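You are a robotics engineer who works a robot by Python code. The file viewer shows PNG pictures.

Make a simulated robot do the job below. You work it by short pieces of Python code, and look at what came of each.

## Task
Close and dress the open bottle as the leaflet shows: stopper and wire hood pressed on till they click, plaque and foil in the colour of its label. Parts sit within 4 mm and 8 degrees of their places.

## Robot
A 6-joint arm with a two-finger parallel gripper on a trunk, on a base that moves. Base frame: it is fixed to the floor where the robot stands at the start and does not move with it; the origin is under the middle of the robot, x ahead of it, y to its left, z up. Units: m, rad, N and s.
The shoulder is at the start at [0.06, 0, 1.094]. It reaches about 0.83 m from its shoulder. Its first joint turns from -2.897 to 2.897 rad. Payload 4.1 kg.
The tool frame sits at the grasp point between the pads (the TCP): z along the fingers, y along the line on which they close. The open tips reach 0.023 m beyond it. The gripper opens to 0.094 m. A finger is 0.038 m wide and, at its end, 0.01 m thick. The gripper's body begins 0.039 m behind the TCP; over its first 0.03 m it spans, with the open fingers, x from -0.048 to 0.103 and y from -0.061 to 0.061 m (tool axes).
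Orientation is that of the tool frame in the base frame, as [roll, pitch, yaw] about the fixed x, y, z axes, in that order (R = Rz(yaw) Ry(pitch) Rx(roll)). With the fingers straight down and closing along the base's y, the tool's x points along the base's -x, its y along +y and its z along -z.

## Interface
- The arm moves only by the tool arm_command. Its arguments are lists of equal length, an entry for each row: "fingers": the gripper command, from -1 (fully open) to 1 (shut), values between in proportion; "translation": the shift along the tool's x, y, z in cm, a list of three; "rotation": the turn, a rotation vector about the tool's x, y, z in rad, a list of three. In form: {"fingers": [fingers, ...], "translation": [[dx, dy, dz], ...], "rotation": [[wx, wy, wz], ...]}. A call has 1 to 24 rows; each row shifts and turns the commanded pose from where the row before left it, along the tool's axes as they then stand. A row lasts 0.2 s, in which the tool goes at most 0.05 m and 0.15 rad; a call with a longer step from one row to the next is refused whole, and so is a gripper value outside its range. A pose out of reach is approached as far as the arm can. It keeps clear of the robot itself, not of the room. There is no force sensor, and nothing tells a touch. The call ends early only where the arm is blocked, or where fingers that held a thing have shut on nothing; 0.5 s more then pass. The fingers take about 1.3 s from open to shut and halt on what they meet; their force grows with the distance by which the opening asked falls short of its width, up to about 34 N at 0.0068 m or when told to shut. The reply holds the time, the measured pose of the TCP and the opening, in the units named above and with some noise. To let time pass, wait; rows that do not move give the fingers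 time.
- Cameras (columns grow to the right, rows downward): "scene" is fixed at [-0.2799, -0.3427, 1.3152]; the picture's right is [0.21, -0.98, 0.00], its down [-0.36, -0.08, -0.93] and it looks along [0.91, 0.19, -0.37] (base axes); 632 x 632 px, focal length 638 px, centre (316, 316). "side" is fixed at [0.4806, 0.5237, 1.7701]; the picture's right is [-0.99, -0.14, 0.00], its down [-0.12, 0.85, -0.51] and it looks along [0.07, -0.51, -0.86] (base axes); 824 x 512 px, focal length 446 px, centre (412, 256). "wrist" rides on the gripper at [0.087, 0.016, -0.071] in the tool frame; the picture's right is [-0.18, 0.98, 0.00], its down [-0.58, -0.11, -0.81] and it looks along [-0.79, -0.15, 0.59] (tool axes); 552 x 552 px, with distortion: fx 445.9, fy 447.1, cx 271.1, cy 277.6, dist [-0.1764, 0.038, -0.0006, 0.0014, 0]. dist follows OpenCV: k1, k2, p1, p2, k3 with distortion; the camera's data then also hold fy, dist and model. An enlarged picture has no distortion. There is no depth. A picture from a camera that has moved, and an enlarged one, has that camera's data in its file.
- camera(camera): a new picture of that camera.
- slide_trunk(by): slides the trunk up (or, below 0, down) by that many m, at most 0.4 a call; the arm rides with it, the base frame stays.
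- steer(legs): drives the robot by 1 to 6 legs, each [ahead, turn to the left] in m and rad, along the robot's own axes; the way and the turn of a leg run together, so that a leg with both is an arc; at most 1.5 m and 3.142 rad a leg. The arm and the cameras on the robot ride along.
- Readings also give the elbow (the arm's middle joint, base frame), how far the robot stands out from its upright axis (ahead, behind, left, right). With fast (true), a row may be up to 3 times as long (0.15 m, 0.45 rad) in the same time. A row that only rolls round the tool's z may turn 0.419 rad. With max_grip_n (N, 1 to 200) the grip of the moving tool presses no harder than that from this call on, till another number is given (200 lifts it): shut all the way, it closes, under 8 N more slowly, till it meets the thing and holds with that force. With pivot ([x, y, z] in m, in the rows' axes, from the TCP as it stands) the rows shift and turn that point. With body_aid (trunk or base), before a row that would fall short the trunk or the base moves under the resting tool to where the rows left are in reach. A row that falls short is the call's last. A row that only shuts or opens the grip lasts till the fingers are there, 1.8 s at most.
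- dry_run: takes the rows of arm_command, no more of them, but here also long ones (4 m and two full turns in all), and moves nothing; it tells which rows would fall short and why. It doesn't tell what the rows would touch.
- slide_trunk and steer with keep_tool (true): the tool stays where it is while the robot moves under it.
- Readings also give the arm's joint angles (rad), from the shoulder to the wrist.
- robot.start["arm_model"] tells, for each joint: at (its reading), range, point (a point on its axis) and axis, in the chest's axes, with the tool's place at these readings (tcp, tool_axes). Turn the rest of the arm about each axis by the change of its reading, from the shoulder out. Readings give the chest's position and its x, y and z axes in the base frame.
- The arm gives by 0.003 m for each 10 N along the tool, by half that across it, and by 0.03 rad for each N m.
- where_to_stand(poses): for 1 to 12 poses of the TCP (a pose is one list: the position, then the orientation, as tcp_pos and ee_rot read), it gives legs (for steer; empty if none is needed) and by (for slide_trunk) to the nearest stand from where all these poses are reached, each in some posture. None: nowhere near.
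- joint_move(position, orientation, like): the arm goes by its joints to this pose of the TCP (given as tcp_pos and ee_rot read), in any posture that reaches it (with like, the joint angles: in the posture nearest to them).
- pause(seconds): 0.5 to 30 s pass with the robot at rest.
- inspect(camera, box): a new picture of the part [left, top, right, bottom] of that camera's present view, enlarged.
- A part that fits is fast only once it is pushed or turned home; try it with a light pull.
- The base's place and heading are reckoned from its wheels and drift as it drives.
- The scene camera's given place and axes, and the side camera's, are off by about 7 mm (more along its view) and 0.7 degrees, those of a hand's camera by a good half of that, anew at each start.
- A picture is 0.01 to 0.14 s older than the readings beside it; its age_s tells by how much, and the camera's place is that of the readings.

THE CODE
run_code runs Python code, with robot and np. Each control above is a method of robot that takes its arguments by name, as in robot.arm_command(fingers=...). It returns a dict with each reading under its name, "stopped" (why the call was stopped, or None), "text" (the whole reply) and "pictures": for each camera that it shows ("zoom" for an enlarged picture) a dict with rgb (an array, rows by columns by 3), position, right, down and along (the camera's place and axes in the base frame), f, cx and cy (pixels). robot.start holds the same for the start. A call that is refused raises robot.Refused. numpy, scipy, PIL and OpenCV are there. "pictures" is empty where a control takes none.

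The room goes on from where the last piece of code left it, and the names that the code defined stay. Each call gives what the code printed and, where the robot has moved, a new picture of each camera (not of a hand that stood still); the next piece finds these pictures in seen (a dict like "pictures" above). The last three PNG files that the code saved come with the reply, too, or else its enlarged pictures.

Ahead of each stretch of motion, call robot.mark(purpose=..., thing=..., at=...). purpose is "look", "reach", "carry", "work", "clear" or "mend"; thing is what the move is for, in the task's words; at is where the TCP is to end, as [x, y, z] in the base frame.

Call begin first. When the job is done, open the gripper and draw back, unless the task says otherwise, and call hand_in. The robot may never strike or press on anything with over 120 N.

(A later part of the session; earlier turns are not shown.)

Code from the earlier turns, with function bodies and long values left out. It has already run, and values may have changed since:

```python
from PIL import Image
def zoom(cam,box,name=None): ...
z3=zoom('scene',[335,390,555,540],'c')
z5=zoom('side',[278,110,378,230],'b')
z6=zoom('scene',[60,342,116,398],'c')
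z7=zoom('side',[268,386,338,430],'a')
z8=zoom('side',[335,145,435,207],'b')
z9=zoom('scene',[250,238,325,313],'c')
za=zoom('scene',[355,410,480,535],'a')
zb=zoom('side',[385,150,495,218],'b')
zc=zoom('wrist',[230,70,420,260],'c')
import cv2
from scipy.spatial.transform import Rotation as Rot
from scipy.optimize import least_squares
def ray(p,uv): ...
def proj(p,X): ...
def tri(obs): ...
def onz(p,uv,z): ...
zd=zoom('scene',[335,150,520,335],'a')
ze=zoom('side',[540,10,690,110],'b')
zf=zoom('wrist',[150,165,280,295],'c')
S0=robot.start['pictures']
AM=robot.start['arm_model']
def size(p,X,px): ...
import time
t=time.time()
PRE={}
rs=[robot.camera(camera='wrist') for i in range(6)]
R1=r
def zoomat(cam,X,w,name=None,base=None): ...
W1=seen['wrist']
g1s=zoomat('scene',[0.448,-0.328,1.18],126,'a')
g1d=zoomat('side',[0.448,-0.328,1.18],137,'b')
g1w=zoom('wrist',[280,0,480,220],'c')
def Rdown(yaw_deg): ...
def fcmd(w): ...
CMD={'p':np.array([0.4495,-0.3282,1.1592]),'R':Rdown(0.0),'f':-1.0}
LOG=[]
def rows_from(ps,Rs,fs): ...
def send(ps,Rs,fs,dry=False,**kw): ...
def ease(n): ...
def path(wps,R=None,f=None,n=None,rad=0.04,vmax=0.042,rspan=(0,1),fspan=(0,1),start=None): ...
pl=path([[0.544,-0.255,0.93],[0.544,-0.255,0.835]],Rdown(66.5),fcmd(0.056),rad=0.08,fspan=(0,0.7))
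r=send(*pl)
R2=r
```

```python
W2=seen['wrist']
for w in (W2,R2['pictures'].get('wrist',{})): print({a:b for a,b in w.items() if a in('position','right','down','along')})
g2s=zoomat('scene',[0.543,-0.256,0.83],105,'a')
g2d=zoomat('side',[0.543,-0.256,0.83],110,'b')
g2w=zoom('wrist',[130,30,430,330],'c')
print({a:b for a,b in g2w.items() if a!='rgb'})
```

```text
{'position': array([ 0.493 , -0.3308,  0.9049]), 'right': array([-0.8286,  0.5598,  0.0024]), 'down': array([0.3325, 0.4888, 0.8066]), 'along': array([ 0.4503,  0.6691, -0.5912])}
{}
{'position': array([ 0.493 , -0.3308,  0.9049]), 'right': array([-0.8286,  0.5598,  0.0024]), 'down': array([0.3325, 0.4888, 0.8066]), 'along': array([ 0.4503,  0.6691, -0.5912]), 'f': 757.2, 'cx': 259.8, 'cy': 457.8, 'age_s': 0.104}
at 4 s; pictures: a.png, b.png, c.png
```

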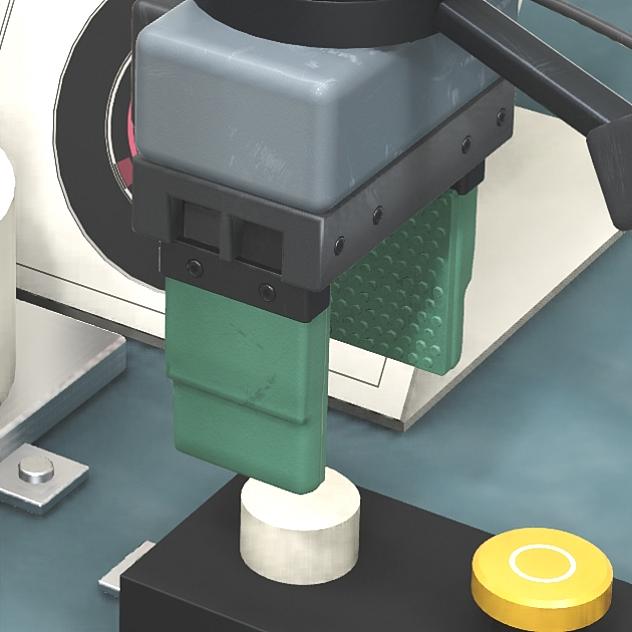

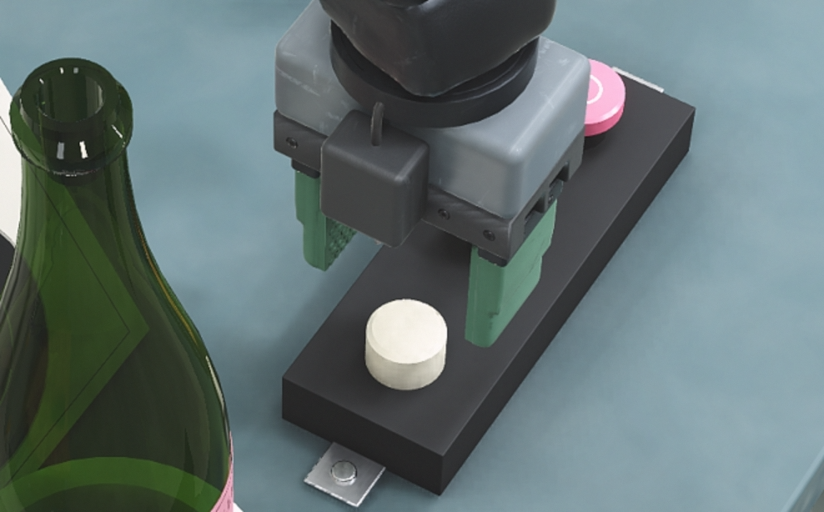

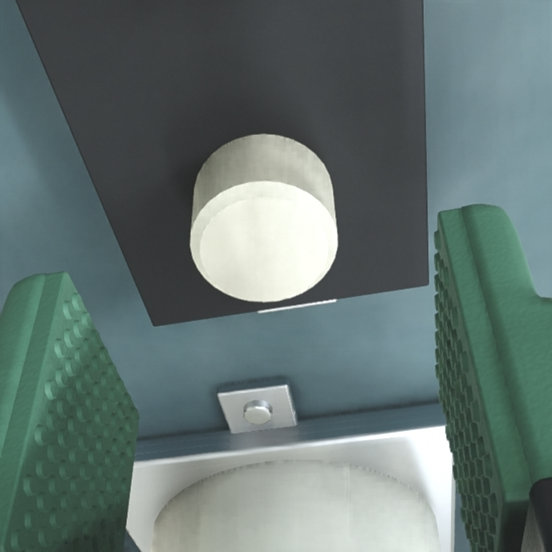

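```python
def camR(p): 
    return Rot.from_matrix(np.stack([p['right'],p['down'],p['along']],1))
W0=S0['wrist']
CT_R=Rdown(0).inv()*camR(W0); CT_p=np.array([0.0866,0.0155,-0.0714])
def toolpose(w):
    R=camR(w)*CT_R.inv(); return w['position']-R.apply(CT_p),R
POSE={0:(*toolpose(W0),[.003,.003,.0007,.0015,.0015,.005]),1:(*toolpose(W1),[.002,.001,.0007,.002,.003,.002]),2:(*toolpose(W2),[.0004]*3+[.0015]*3)}
for k in POSE: print(k,POSE[k][0],POSE[k][1].as_euler('xyz'))
OBS=[] # (cam,pose,pic,feature,uv,sigma)
def add(cam,k,pic,d,s=1.5):
    for f,uv in d.items(): OBS.append((cam,k,{a:b for a,b in pic.items() if a!='rgb'},f,np.array(uv,float),s))
B=lambda sx,i:('B',sx,i)   # rail bolts: sx=+1 camera side; i=2,1,-1,-2 along tool y
FB=lambda sx,sy,w:('FB',sx,sy,w)
TIP=lambda sx,sy,w:('TIP',sx,sy,w)
add('scene',0,za,{'stop':(91,186),'gold':(294,246),'pink':(507,322),'rk1':(565,498),'rk1b':(559,576),'rk2':(60,152)})
add('scene',0,z3,{'rk3':(435,368),'rk4':(23,303),'foil':(569,150.5),'tabR':(428,447),'lfR':(298,104)})
add('scene',0,z9,{'mouth':(311,112)},2); add('side',0,z8,{'mouth':(399,163)},3)
add('scene',0,z6,{'hoodtop':(300,209),'hoodbot':(333,417)},2); add('side',0,z7,{'hoodtop':(384,226),'hoodbot':(429,274)},2)
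add('side',0,zb,{'stop':(324,345),'gold':(415.5,215),'pink':(499,103.5),'rk1':(613,123),'rk1b':(607,165),'rk2':(200,392),'rk3':(459,54),'rk4':(361,471),'tabL':(261,485)})
add('side',0,z5,{'foil':(793,37)})
add('wrist',0,zc,{'stop':(400,307),'gold':(264,293),'pink':(124,268),'rk1':(66,157),'rk1b':(67,124),'rk2':(428,351),'rk3':(40,283),'rk4':(490,239),'tabR':(27,192)})
add('wrist',0,zf,{'foil':(268,401)})
add('wrist',1,g1w,{'stop':(237,60),'gold':(81,26),'rk2':(267,142),'tabL':(317,47),'tabP':(397,119),'lfR':(95,504)})
add('wrist',1,W1,{'foil':(157,137.5)},1)
add('wrist',2,g2w,{'stop':(264,249.5),'rk2':(154,326),'rk4':(429,285),'tabP':(258,415)})
add('scene',2,g2s,{'tabP':(36,465),'rk4':(120,576),B(1,2):(340,245),B(1,1):(378,216),B(1,-1):(466,145),B(1,-2):(501,117),FB(1,1,.0575):(267,292),FB(-1,1,.0575):(195,267)})
add('side',2,g2d,{B(-1,2):(489,235),B(-1,1):(444,213),B(-1,-2):(292,142)})
add('scene',0,zd,{B(1,2):(138,243),B(1,1):(215,246),B(1,-1):(406,253),B(1,-2):(487,256)})
add('scene',1,g1s,{B(1,2):(123,235),B(1,1):(205,237),B(1,-1):(408,241.5),B(1,-2):(493,243.5)})
add('scene',0,zd,{TIP(1,1,.0938):(102,517),TIP(1,-1,.0938):(499,543)},2.5)
add('scene',1,g1s,{TIP(1,1,.0938):(78,543),TIP(1,-1,.0938):(507,561)},2.5)
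add('side',0,ze,{FB(-1,1,.0938):(272,344),FB(1,1,.0938):(324,349)})
add('side',1,g1d,{FB(-1,1,.0938):(390,320),FB(1,1,.0938):(451,326)})
add('wrist',2,W2,{B(1,-2):(37.5,409),B(1,-1):(124,407),B(1,1):(387,389.5),B(1,2):(503.5,376.5)},1)
add('wrist',2,g2w,{TIP(1,-1,.0575):(67,272),TIP(1,1,.0575):(439,211)},3)
G0=dict(bx=.022,by1=.0235,by2=.043,bz=-.048,fx=.01,fy=.016,fz=-.033,tx=.017,ty=.001,tz=.023)
def gpt(f,G):
    if f[0]=='B': return np.array([f[1]*G['bx'],np.sign(f[2])*G['by%d'%abs(f[2])],G['bz']])
    if f[0]=='FB': return np.array([f[1]*G['fx'],f[2]*(f[3]/2+G['fy']),G['fz']])
    return np.array([f[1]*G['tx'],f[2]*(f[3]/2+G['ty']),G['tz']])
def setcam(pic,p,R):
    M=R.as_matrix(); q=dict(pic); q.update(position=p,right=M[:,0],down=M[:,1],along=M[:,2]); return q
def BA(verbose=True):
    global SOL
    names=sorted({o[3] for o in OBS if isinstance(o[3],str)}); ks=sorted(POSE)
    X0=[tri([(o[2],o[4]) for o in OBS if o[3]==n])[0] for n in names]
    x0=np.r_[np.zeros(18+6*len(ks)),list(G0.values()),np.ravel(X0)]
    def unpack(x):
        C={c:(S0[c]['position']+x[6*i:6*i+3],Rot.from_rotvec(x[6*i+3:6*i+6])*camR(S0[c])) for i,c in enumerate(('scene','side'))}
        C['wrist']=(CT_p+x[12:15],Rot.from_rotvec(x[15:18])*CT_R)
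        T={k:(POSE[k][0]+x[18+6*i:21+6*i],Rot.from_rotvec(x[21+6*i:24+6*i])*POSE[k][1]) for i,k in enumerate(ks)}
        j=18+6*len(ks); G=dict(zip(G0,x[j:j+len(G0)])); X=dict(zip(names,x[j+len(G0):].reshape(-1,3)))
        return C,T,G,X
    def res(x):
        C,T,G,X=unpack(x); out=[]
        cm={c:setcam({},*C[c]) for c in ('scene','side')}
        for k in ks: cm[k]=setcam({},T[k][0]+T[k][1].apply(C['wrist'][0]),T[k][1]*C['wrist'][1])
        TM={k:T[k][1].as_matrix() for k in ks}
        for cam,k,pic,f,uv,s in OBS:
            Pw=X[f] if isinstance(f,str) else T[k][0]+TM[k]@gpt(f,G)
            out.append((proj({**pic,**cm[k if cam=='wrist' else cam]},Pw)-uv)/s)
        out+= [x[:12]/np.tile([.007]*3+[.01]*3,2), x[12:18]/np.array([.004]*3+[.006]*3)]
        for i,k in enumerate(ks): out.append(x[18+6*i:24+6*i]/np.array(POSE[k][2]))
        out.append([(G['tz']-.023)/.0005,(G['ty']-.001)/.001]+[(X['rk1'][2]-X[n][2])/.0002 for n in('rk2','rk3','rk4')]+[(X['gold'][2]-X['pink'][2])/.0002,(X['hoodbot'][2]-.001-X['rk1b'][2])/.0007,(X['tabL'][2]-X['tabR'][2])/.0003])
        out.append((X['hoodtop']-X['hoodbot'])[:2]/.0003)
        return np.concatenate(out)
    s=least_squares(res,x0,x_scale=1e-3,loss='soft_l1',f_scale=2)
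    C,T,G,X=unpack(s.x); SOL=dict(C=C,T=T,G=G,X=X)
    if verbose:
        e=s.fun[:2*len(OBS)].reshape(-1,2); print('rms',e.std())
        for o,ee in zip(OBS,e):
            if np.abs(ee).max()>2: print('  big',o[0],o[1],o[3],ee*o[5])
        print('cams',s.x[:18].reshape(3,6)); print('poses',s.x[18:18+6*len(ks)].reshape(-1,6)); print({k:round(float(v),4) for k,v in G.items()})
        sd=np.sqrt(np.diag(np.linalg.inv(s.jac.T@s.jac)))[-3*len(names):].reshape(-1,3)
        for n,d in zip(names,sd): print(n,X[n],d)
def fix(pic,cam,T=None):
    C=SOL['C']
    if cam!='wrist': return setcam(pic,*C[cam])
    p,R=T or toolpose(pic); return setcam(pic,p+R.apply(C['wrist'][0]),R*C['wrist'][1])
BA()
print('stopper in tool',SOL['T'][2][1].inv().apply(SOL['X']['stop']-SOL['T'][2][0]))
```

```text
0 [ 0.2359 -0.3277  1.1592] [3.1416 0.     3.1416]
1 [ 0.4498 -0.3281  1.1592] [-3.1399 -0.0037 -3.1412]
2 [ 0.5415 -0.2573  0.8335] [ 3.14    0.0006 -1.9781]
rms 0.280659349878354
cams [[-0.0073 -0.0061  0.006   0.0109 -0.0016  0.002 ]
 [-0.0003 -0.001  -0.0041  0.0032  0.0023  0.0041]
 [ 0.0044  0.0007 -0.0022 -0.001   0.0011  0.003 ]]
poses [[ 0.0002  0.      0.      0.      0.0004  0.0001]
 [-0.003  -0.0004 -0.0003 -0.0002 -0.0019 -0.0004]
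 [ 0.0001  0.0001  0.0001  0.0001  0.0003 -0.0001]]
{'bx': 0.0258, 'by1': 0.0216, 'by2': 0.0393, 'bz': -0.0482, 'fx': 0.01, 'fy': 0.0162, 'fz': -0.0337, 'tx': 0.0177, 'ty': 0.0009, 'tz': 0.023}
foil [ 0.6092 -0.485   0.8409] [0.0013 0.0009 0.0013]
gold [ 0.5183 -0.3146  0.7871] [0.0007 0.0006 0.0009]
hoodbot [0.7448 0.3486 0.7401] [0.002  0.0016 0.0011]
hoodtop [0.7448 0.3486 0.7811] [0.002  0.0017 0.0012]
lfR [ 0.8237 -0.3434  0.7417] [0.004  0.0012 0.0032]
mouth [ 0.6301 -0.1021  1.0593] [0.0012 0.0008 0.001 ]
pink [ 0.4925 -0.3752  0.7871] [0.0008 0.0006 0.0009]
rk1 [ 0.4472 -0.3923  0.7648] [0.0008 0.0007 0.0009]
rk1b [ 0.4471 -0.3926  0.7394] [0.0009 0.0007 0.0011]
rk2 [ 0.5896 -0.2366  0.7648] [0.0006 0.0006 0.0009]
rk3 [ 0.5111 -0.4197  0.7647] [0.0009 0.0008 0.0009]
rk4 [ 0.5256 -0.2092  0.7648] [0.0006 0.0005 0.0009]
stop [ 0.5451 -0.2521  0.782 ] [0.0005 0.0005 0.0009]
tabL [ 0.5625 -0.2119  0.7446] [0.0007 0.0008 0.0013]
tabP [ 0.6006 -0.1729  0.7459] [0.0009 0.0007 0.0012]
tabR [ 0.4744 -0.4174  0.7446] [0.0013 0.0008 0.0013]
stopper in tool [-0.0061 -0.0013  0.0516]
at 4 s; pictures: none, as the robot has not moved
```

```python
CMD.update(p=np.array([0.5414,-0.2574,0.8334]),R=Rot.from_euler('xyz',[3.1395,0.0008,-1.979]))
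robot.mark(purpose='reach',thing='stopper',at=[0.545,-0.252,0.790])
ps,Rs,fs=path([[0.5450,-0.2523,0.812],[0.5450,-0.2523,0.790]],Rdown(66.5),fcmd(0.042),n=4,rad=0.01)
r=send(ps+[ps[-1]],Rs+[Rs[-1]],fs+[1.0]); print(r['text'])
```

```text
t 6.2 stopped None tcp [0.5457, -0.2508, 0.7925] err mm [0.7 1.5 2.5] rot err mrad [-5.1008 -1.6995 -0.0441] w 0.0287
time: 6.2
tcp_pos: [0.5457, -0.2508, 0.7925]
ee_rot: [-3.138, -0.004, -1.981]
gripper_width: 0.0287
joint angles: [0.742, 0.799, 0.0, 2.086, -0.017, 0.253, -1.887]
elbow: [0.4566, -0.1708, 1.284]
joints allow a turn about the tool's z of: [4.887, -1.047]
trunk travel left (down, up): [-0.524, 0.066]
robot x, y, heading: [0.2112, -0.0006, -0.003]
stands out: [0.388, 0.255, 0.271, 0.352]
chest position: [0.2117, 0.0006, 1.0936]
chest axes: [[1.0, -0.0018, 0.0], [0.0018, 1.0, 0.0], [0.0, 0.0, 1.0]]
at 6 s; pictures: scene, wrist, side
```

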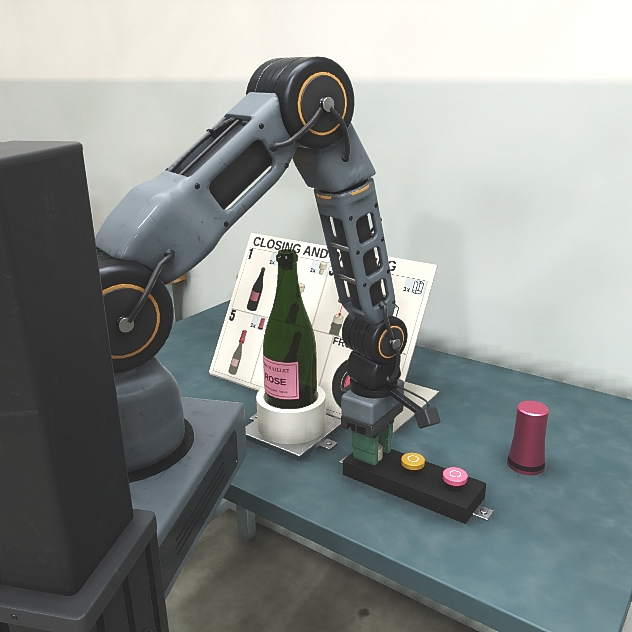

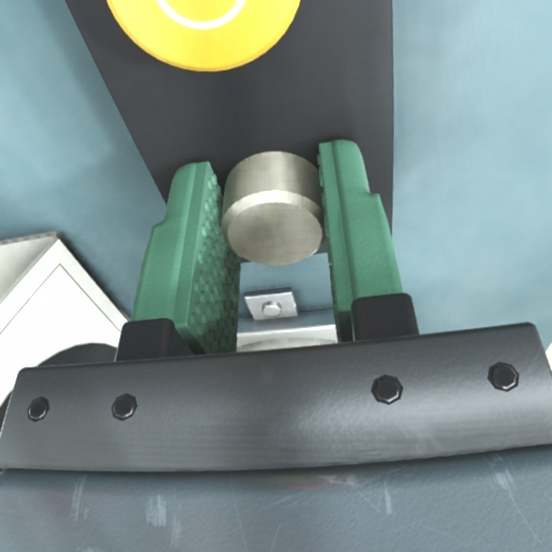

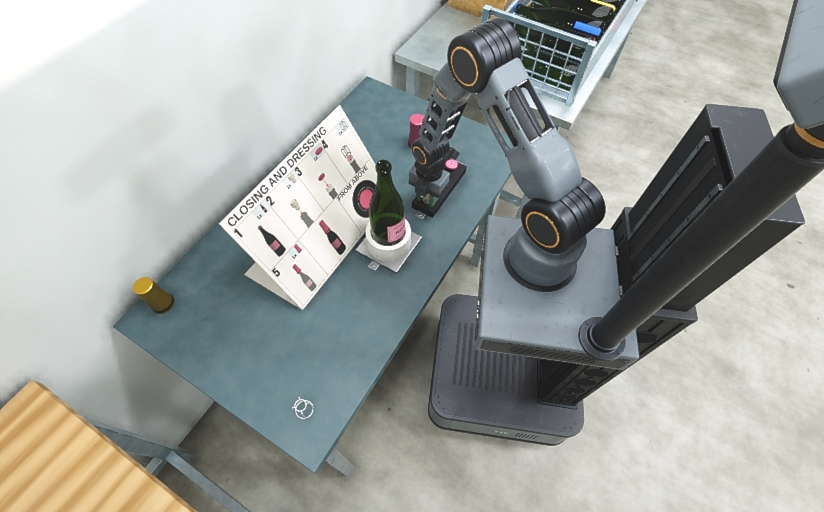

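```python
R3=r; W3=seen['wrist']
def tp(w=None):
    p,R=toolpose(w or seen['wrist']); print('cam-derived tcp',p,'tool z',R.as_matrix()[:,2],'yaw',np.degrees((R*Rdown(0).inv()).as_rotvec()[2])); return p,R
def fk(r):
    q=np.array(r['joint angles']); p=np.array(AM['tcp']); R=Rdown(0)
    for i in range(6,-1,-1):
        Q=Rot.from_rotvec(np.array(AM['axis'][i])*(q[i]-AM['at'][i])); c=np.array(AM['point'][i]); p=c+Q.apply(p-c); R=Q*R
    Cq=Rot.from_matrix(np.array(r['chest axes']).T); p=np.array(r['chest position'])+Cq.apply(p); R=Cq*R
    print('fk',p,'tool z',R.as_matrix()[:,2]); return p,R
tp(W2);fk(R2);T3=tp(W3);fk(R3)
g3s=zoomat('scene',[0.545,-0.252,0.81],105,'a')
g3d=zoomat('side',[0.545,-0.252,0.80],100,'b')
g3w=zoom('wrist',[160,110,390,340],'c')
```

```text
cam-derived tcp [ 0.5415 -0.2573  0.8335] tool z [-0.0012  0.0012 -1.    ] yaw 66.66309661870045
fk [ 0.5396 -0.2564  0.8343] tool z [-0.0013  0.0022 -1.    ]
cam-derived tcp [ 0.5451 -0.251   0.7912] tool z [ 0.0002 -0.0062 -1.    ] yaw 66.58715473587945
fk [ 0.5436 -0.2507  0.7918] tool z [-0.0003 -0.0055 -1.    ]
at 6 s; pictures: a.png, b.png, c.png
```

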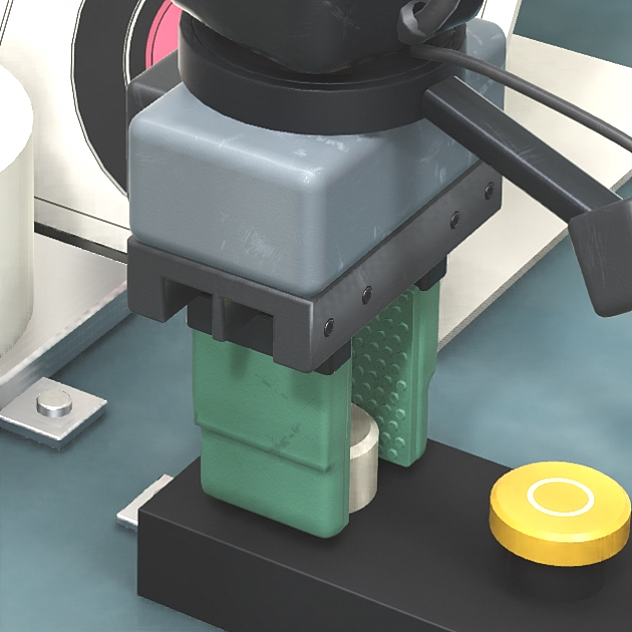

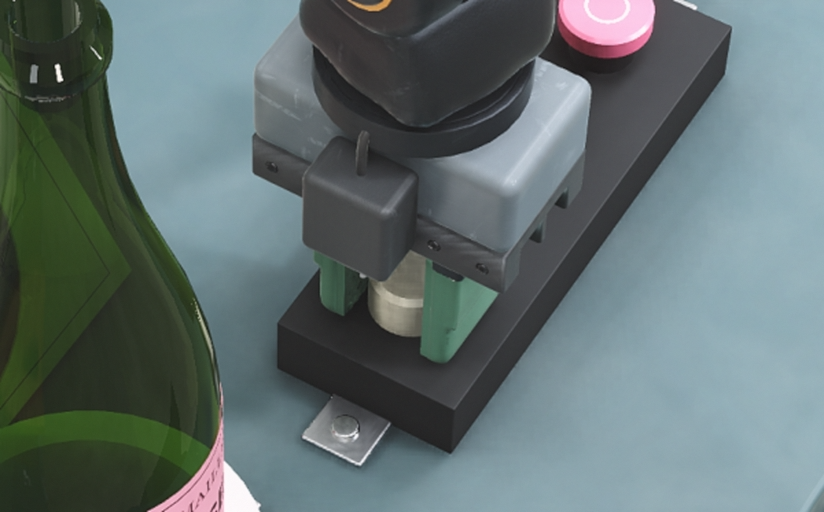

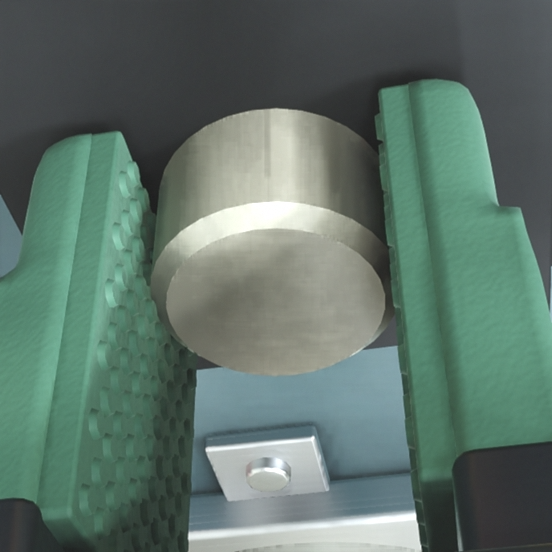

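```python
SIG=[.0004]*3+[.0015]*3
POSE[3]=(*T3,SIG)
add('scene',3,g3s,{B(1,2):(329,327),B(1,1):(367,295),B(1,-1):(455,220),B(1,-2):(489,190)})
add('side',3,g3d,{B(-1,2):(481,269),B(-1,1):(434,245),B(-1,-2):(272,166)})
add('wrist',3,g3w,{'tabP':(268,477)})
robot.mark(purpose='carry',thing='stopper',at=[0.630,-0.102,1.086])
pl=path([[0.5450,-0.2523,0.86],[0.573,-0.203,1.145],[0.630,-0.1028,1.145],[0.630,-0.1028,1.119]],Rdown(103),1.0,rad=[0.02,0.055,0.02],rspan=(0.15,0.9))
send(*pl,dry=True)
r=send(*pl); R4=r; print(r['text'])
```

```text
max step 4.104967300876227 0.07272205216643067 14
every row is in reach
t 9.4 stopped None tcp [0.6299, -0.1003, 1.1206] err mm [-0.1  2.5  1.6] rot err mrad [-4.4798  1.6289 -1.1017] w 0.0287
time: 9.4
tcp_pos: [0.6299, -0.1003, 1.1206]
ee_rot: [3.139, -0.004, -1.345]
gripper_width: 0.0287
joint angles: [0.269, 0.042, 0.0, 1.955, -0.007, 1.143, -2.063]
elbow: [0.3214, -0.0119, 1.4044]
joints allow a turn about the tool's z of: [5.061, -0.873]
trunk travel left (down, up): [-0.524, 0.066]
robot x, y, heading: [0.2112, -0.0006, -0.003]
stands out: [0.47, 0.255, 0.271, 0.268]
chest position: [0.2117, 0.0007, 1.0937]
chest axes: [[1.0, -0.0019, 0.0001], [0.0019, 1.0, 0.0], [-0.0001, 0.0, 1.0]]
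at 9 s; pictures: scene, wrist, side
```

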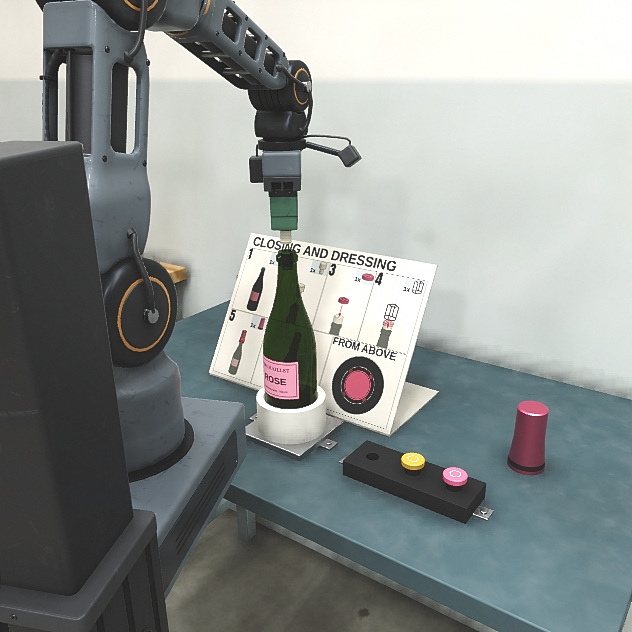

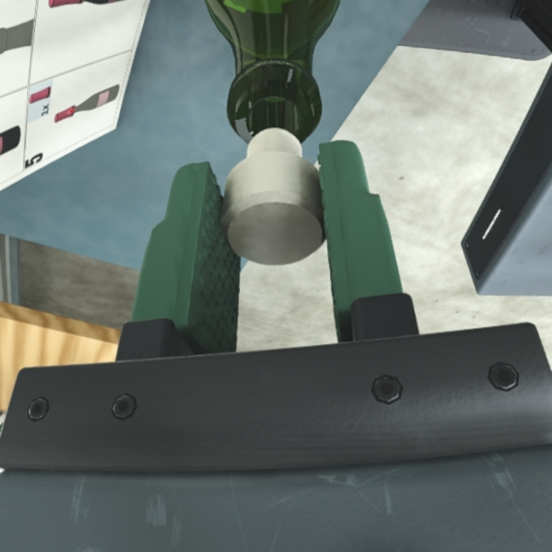

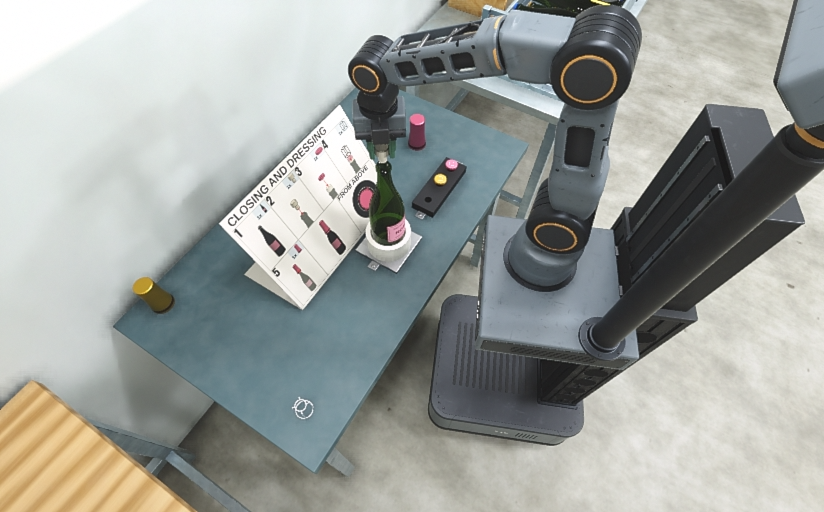

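```python
W4=seen['wrist'];T4=tp();fk(R4)
g4s=zoomat('scene',[0.63,-0.102,1.105],105,'a')
g4d=zoomat('side',[0.63,-0.102,1.095],100,'b')
g4w=zoom('wrist',[160,45,390,275],'c')
```

```text
cam-derived tcp [ 0.6315 -0.1008  1.1209] tool z [-0.001  -0.0052 -1.    ] yaw 103.04835339796524
fk [ 0.6291 -0.0999  1.1209] tool z [-0.0002 -0.0066 -1.    ]
at 9 s; pictures: a.png, b.png, c.png
```

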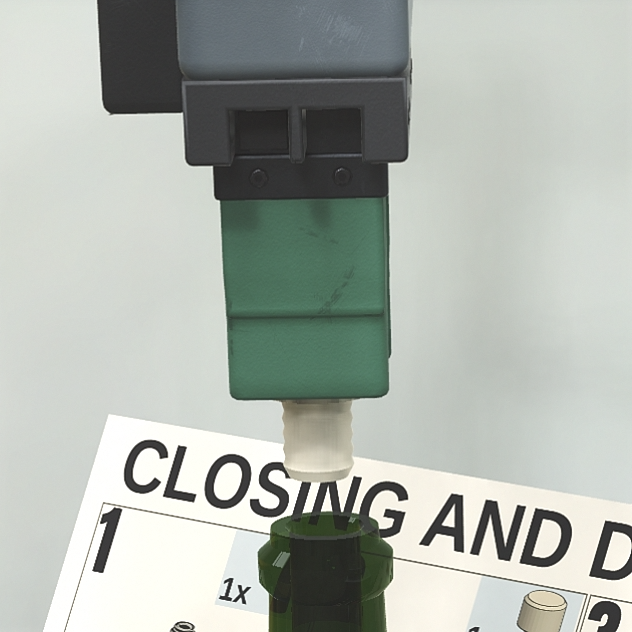

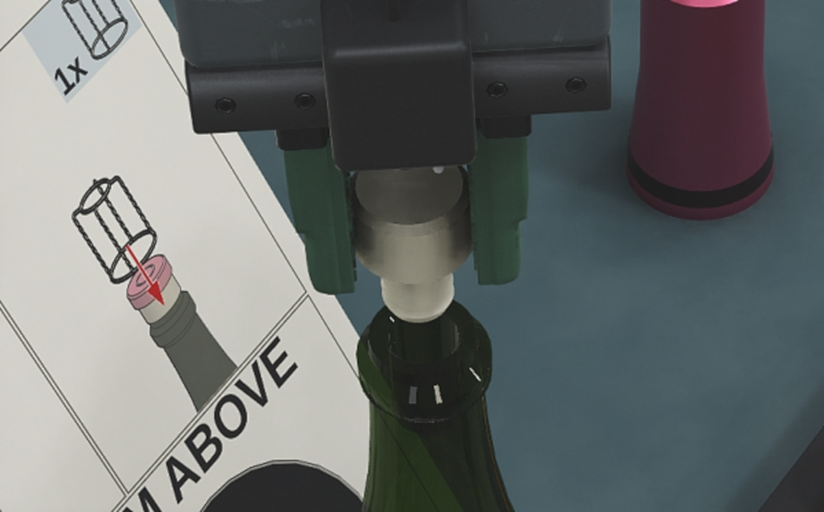

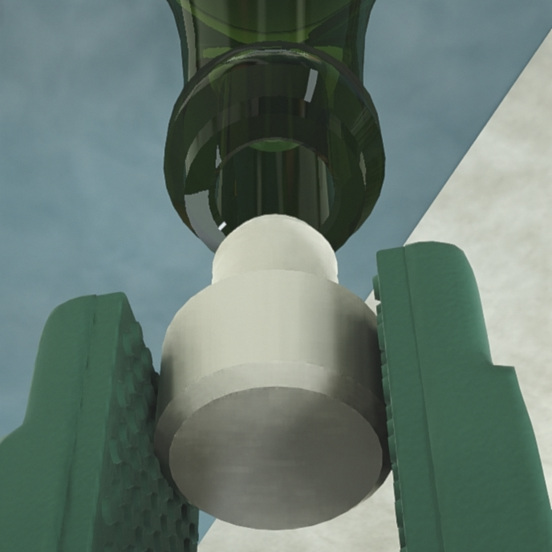

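```python
POSE[4]=(*T4,SIG)
add('scene',4,g4s,{FB(1,1,.0287):(342,176),FB(-1,1,.0287):(259,177.5),'mouth':(324.5,524.5)})
add('side',4,g4d,{B(-1,2):(575,86),B(-1,1):(497,90),B(-1,-1):(304,101),B(-1,-2):(225,105)})
add('wrist',4,g4w,{'mouth':(275,193)},3)
BA()
def overlay(pic,cam,circs,name,T=None,gamma=1.0,up=1.5):
    q=fix(pic,cam,T); im=(255*(pic['rgb']/255.)**gamma).astype(np.uint8); im=cv2.resize(im,None,fx=up,fy=up,interpolation=cv2.INTER_CUBIC)
    for c,rr,col in circs:
        a=np.linspace(0,2*np.pi,48,endpoint=False); Pn=np.array(c)+rr*np.stack([np.cos(a),np.sin(a),0*a],1)
        for u,v in proj(q,Pn)*up: cv2.circle(im,(int(u),int(v)),1,col,-1)
    Image.fromarray(im).save(name+'.png')
M=SOL['X']['mouth']
tip=tri([(fix(g4s,'scene'),(318.5,467)),(fix(g4d,'side'),(418,293))]);print('tip',tip,tip[0]-M)
top=tri([(fix(g4w,'wrist',SOL['T'][4]),(276,462)),(fix(g4d,'side'),(409,186))]);print('top',top)
tt=tip[0]
cs=[(M,.0089,(255,0,0)),(M,.0137,(255,0,0)),(M-[0,0,.010],.017,(255,255,0)),(tt,.0085,(0,0,255)),([tt[0],tt[1],1.0947],.015,(0,0,255)),([tt[0],tt[1],1.1117],.013,(0,0,255))]
overlay(g4s,'scene',cs,'a',gamma=.7);overlay(g4d,'side',cs,'b',gamma=.6);overlay(g4w,'wrist',cs,'c',SOL['T'][4],gamma=.6)
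```

```text
rms 0.3326962582208352
cams [[-0.0076 -0.0065  0.0066  0.012  -0.0009  0.0014]
 [ 0.0028 -0.0005 -0.0039  0.0029  0.0047  0.0026]
 [ 0.0048  0.0007 -0.0022 -0.0016  0.0011  0.0031]]
poses [[ 0.     -0.0006  0.0003  0.0005  0.0008  0.    ]
 [-0.0026 -0.001  -0.0003  0.0003 -0.0008 -0.0005]
 [-0.0001  0.      0.0002  0.0003  0.0005 -0.0004]
 [ 0.0005 -0.0003  0.0001  0.0005 -0.0001 -0.0003]
 [-0.0002  0.0005 -0.0003  0.0003 -0.0005 -0.0003]]
{'bx': 0.0262, 'by1': 0.0216, 'by2': 0.0393, 'bz': -0.0482, 'fx': 0.01, 'fy': 0.0154, 'fz': -0.0329, 'tx': 0.0181, 'ty': 0.0009, 'tz': 0.023}
foil [ 0.6087 -0.4855  0.8406] [0.0012 0.0008 0.0012]
gold [ 0.5179 -0.3149  0.787 ] [0.0006 0.0005 0.0009]
hoodbot [0.7451 0.3486 0.7404] [0.0014 0.0011 0.001 ]
hoodtop [0.7451 0.3486 0.7815] [0.0014 0.0011 0.0011]
lfR [ 0.8231 -0.3438  0.7415] [0.0039 0.0011 0.003 ]
mouth [ 0.6311 -0.1026  1.0591] [0.0006 0.0005 0.0008]
pink [ 0.4919 -0.3754  0.787 ] [0.0007 0.0005 0.0009]
rk1 [ 0.4465 -0.3925  0.7647] [0.0007 0.0006 0.0008]
rk1b [ 0.4463 -0.3928  0.7395] [0.0008 0.0006 0.001 ]
rk2 [ 0.5893 -0.2369  0.7648] [0.0005 0.0005 0.0008]
rk3 [ 0.5104 -0.42    0.7647] [0.0008 0.0007 0.0008]
rk4 [ 0.5252 -0.2094  0.7647] [0.0005 0.0004 0.0008]
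stop [ 0.5448 -0.2523  0.782 ] [0.0005 0.0004 0.0009]
tabL [ 0.5621 -0.2121  0.7444] [0.0006 0.0007 0.0012]
tabP [ 0.6002 -0.1731  0.7458] [0.0007 0.0006 0.001 ]
tabR [ 0.4739 -0.4177  0.7444] [0.0013 0.0007 0.0013]
tip (array([ 0.6311, -0.1016,  1.0747]), array([0.0003, 0.0003])) [0.     0.001  0.0155]
top (array([ 0.6314, -0.1014,  1.1124]), array([0., 0.]))
at 9 s; pictures: a.png, b.png, c.png
```

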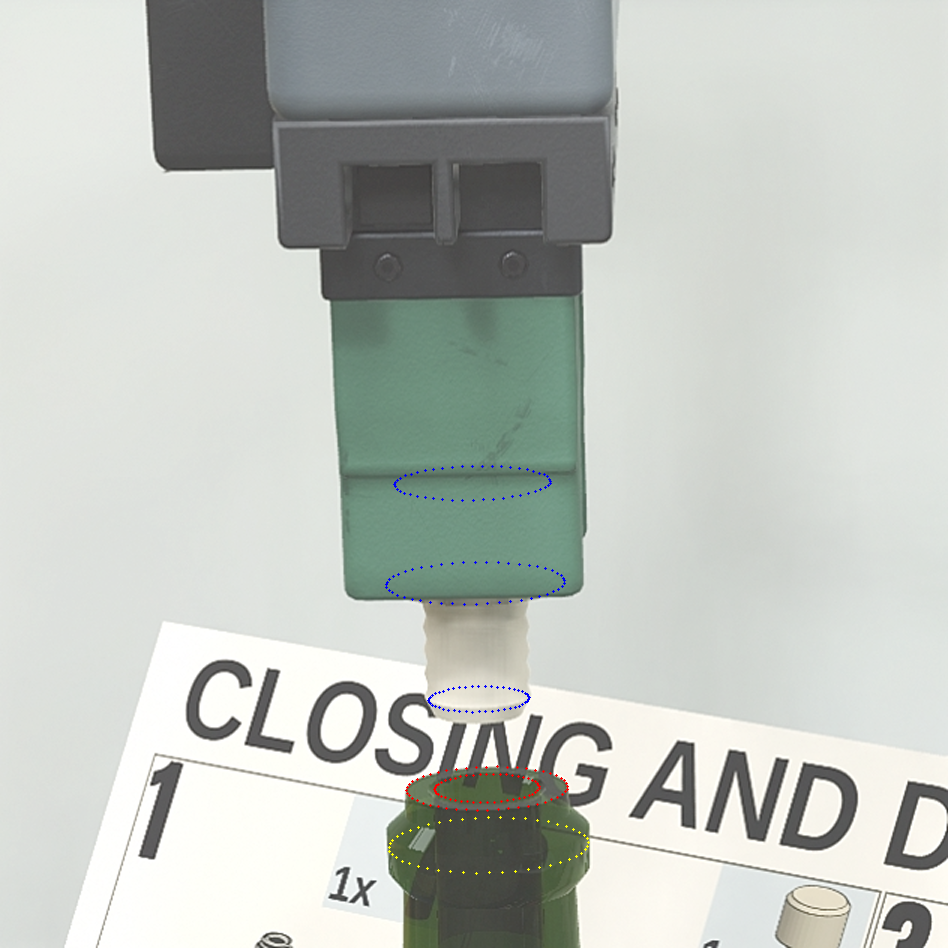

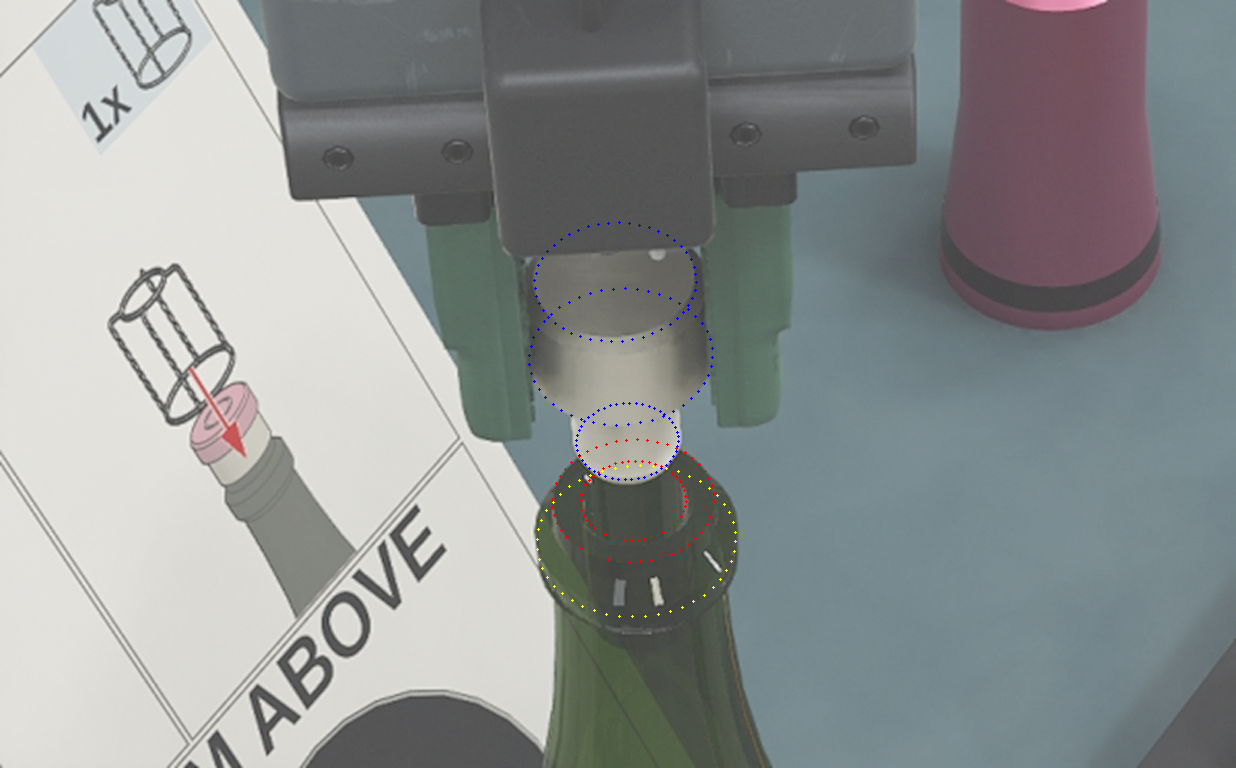

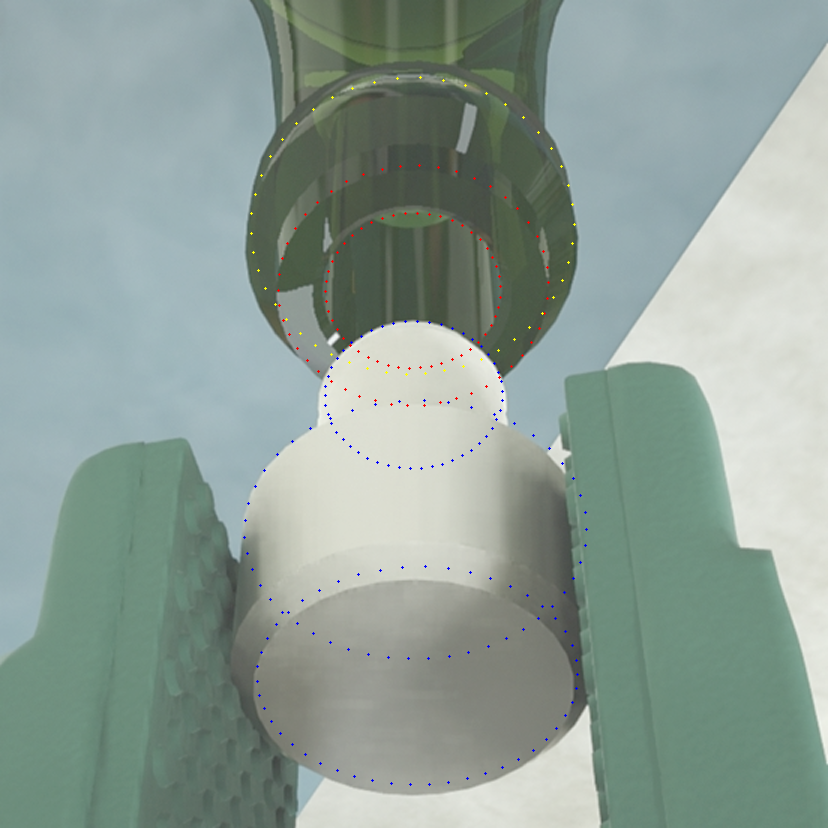

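```python
CMD.update(p=np.array([0.6313,-0.1004,1.1207]),R=Rot.from_rotvec([-0.005,0.0007,0])*Rdown(103))
robot.mark(purpose='work',thing='stopper',at=[0.631,-0.1015,1.084])
def line(xy,zs,f=None,R=None,**kw):
    f=CMD['f'] if f is None else f
    return send([[xy[0],xy[1],z] for z in zs],[CMD['R'] if R is None else R]*len(zs),list(f) if np.ndim(f) else [f]*len(zs),**kw)
XY=[0.6313,-0.1015]
r=line(XY,[1.1155,1.111,1.107,1.103,1.098,1.093,1.0885,1.085,1.083]);fk(r)
def look(X=(0.63,-0.102,1.085),box=(160,45,390,275)):
    global zs_,zd_,zw_
    zs_=zoomat('scene',X,105,'a'); zd_=zoomat('side',X,100,'b'); zw_=zoom('wrist',list(box),'c'); return tp(zw_)
T=look()
```

```text
t 11.5 stopped None tcp [0.6305, -0.102, 1.0863] err mm [-0.8 -0.5  3.3] rot err mrad [ 0.7046 -4.352  -3.0794] w 0.0287
fk [ 0.629  -0.1002  1.0856] tool z [ 0.0016 -0.005  -1.    ]
cam-derived tcp [ 0.6308 -0.1017  1.0858] tool z [ 0.0051 -0.0047 -1.    ] yaw 102.89268895115003
at 12 s; pictures: scene, wrist, side, a.png, b.png, c.png
```

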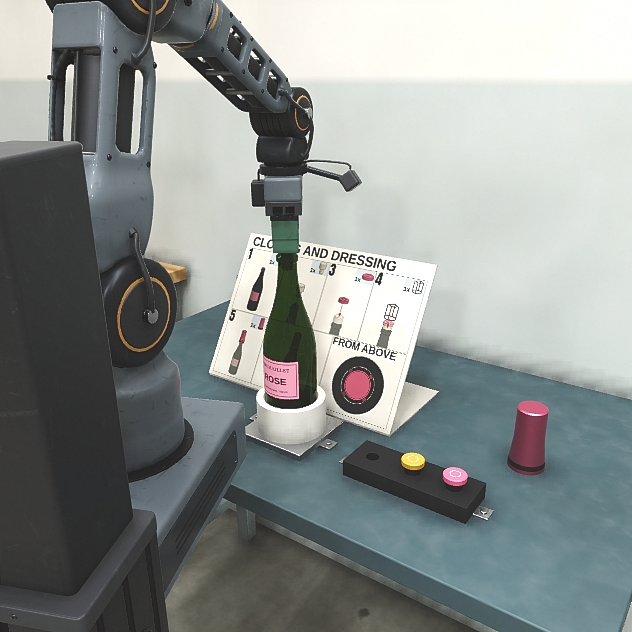

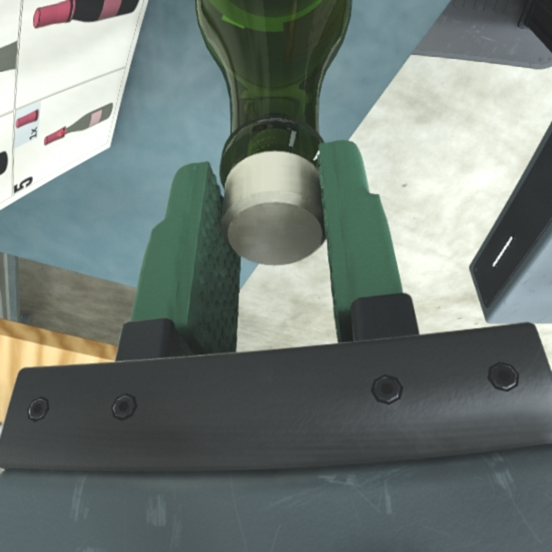

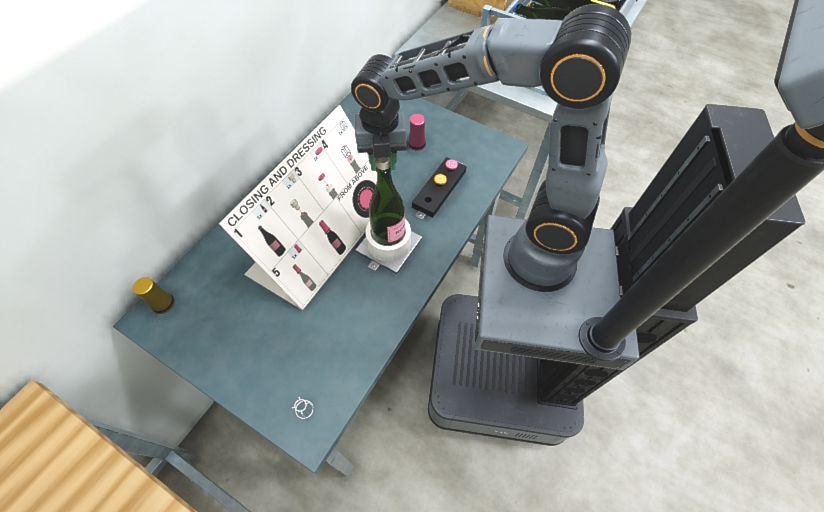

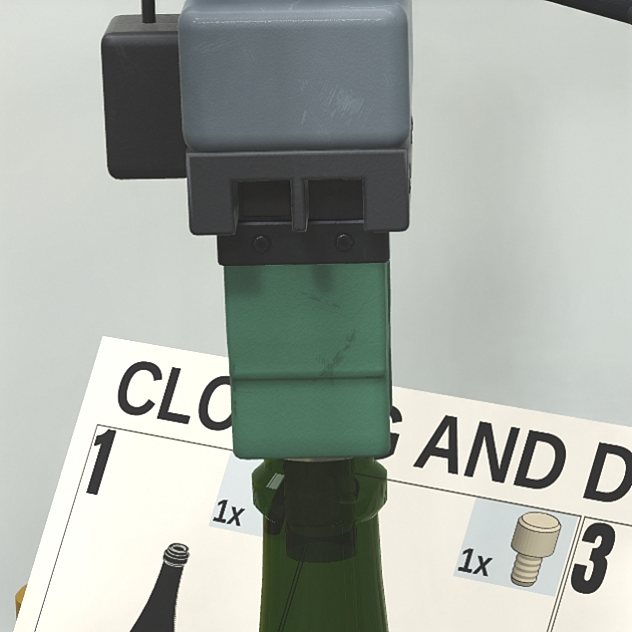

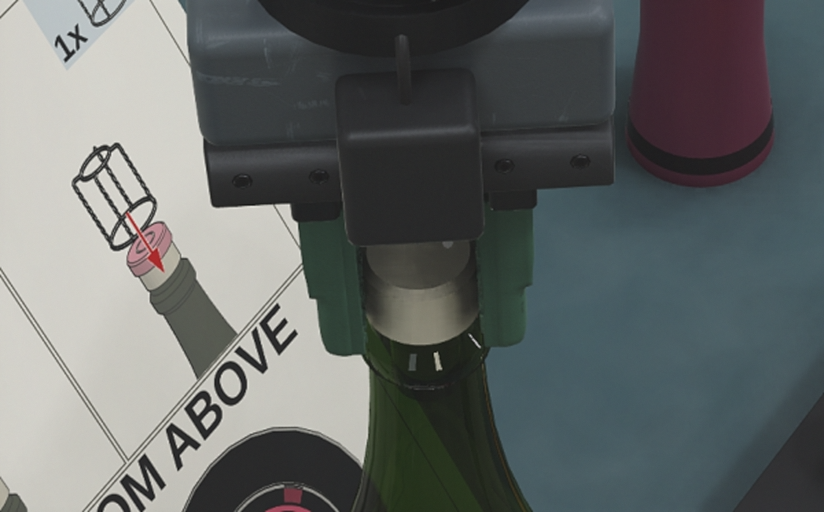

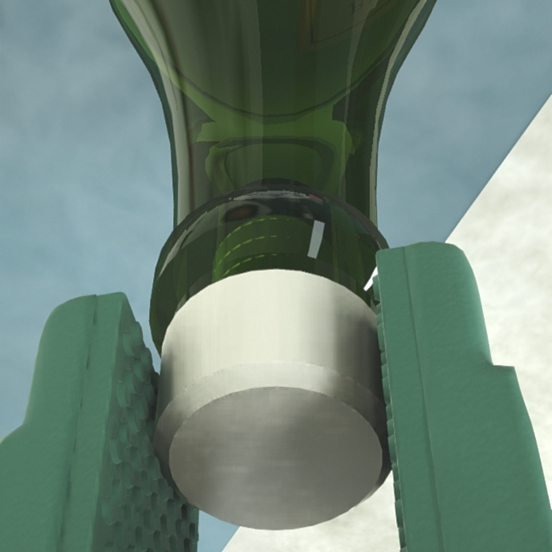

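```python
zs5,zd5,zw5=zs_,zd_,zw_
r=line(XY,[1.080,1.077,1.074,1.072]);fk(r)
T=look()
def shift(a,b,box):
    l,t,rr,bb=box; A=cv2.cvtColor(a['rgb'],cv2.COLOR_RGB2GRAY).astype(np.float32);Bm=cv2.cvtColor(b['rgb'],cv2.COLOR_RGB2GRAY).astype(np.float32)
    m=cv2.matchTemplate(Bm,A[t:bb,l:rr],cv2.TM_CCOEFF_NORMED); _,v,_,(x,y)=cv2.minMaxLoc(m)
    sub=lambda a,b,c:(a-c)/(2*(a-2*b+c))
    dx=sub(*m[y,x-1:x+2]) if 0<x<m.shape[1]-1 else 0; dy=sub(*m[y-1:y+2,x]) if 0<y<m.shape[0]-1 else 0
    return np.array([x+dx-l,y+dy-t,v])
print('hand px',shift(zs5,zs_,(190,150,410,280)),'stopper in hand px',shift(zw5,zw_,(170,340,380,540)))
```

```text
t 12.5 stopped None tcp [0.6305, -0.1019, 1.0862] err mm [-0.8 -0.4 14.2] rot err mrad [-3.5028 -8.3915 -4.0463] w 0.0287
fk [ 0.6306 -0.1018  1.0862] tool z [ 0.0074 -0.0084 -0.9999]
cam-derived tcp [ 0.632  -0.1008  1.0849] tool z [ 0.0063 -0.0061 -1.    ] yaw 102.9385961939935
hand px [-0.7623  2.4319  0.9907] stopper in hand px [0.185  0.0963 0.9975]
at 13 s; pictures: scene, wrist, side, a.png, b.png, c.png
```

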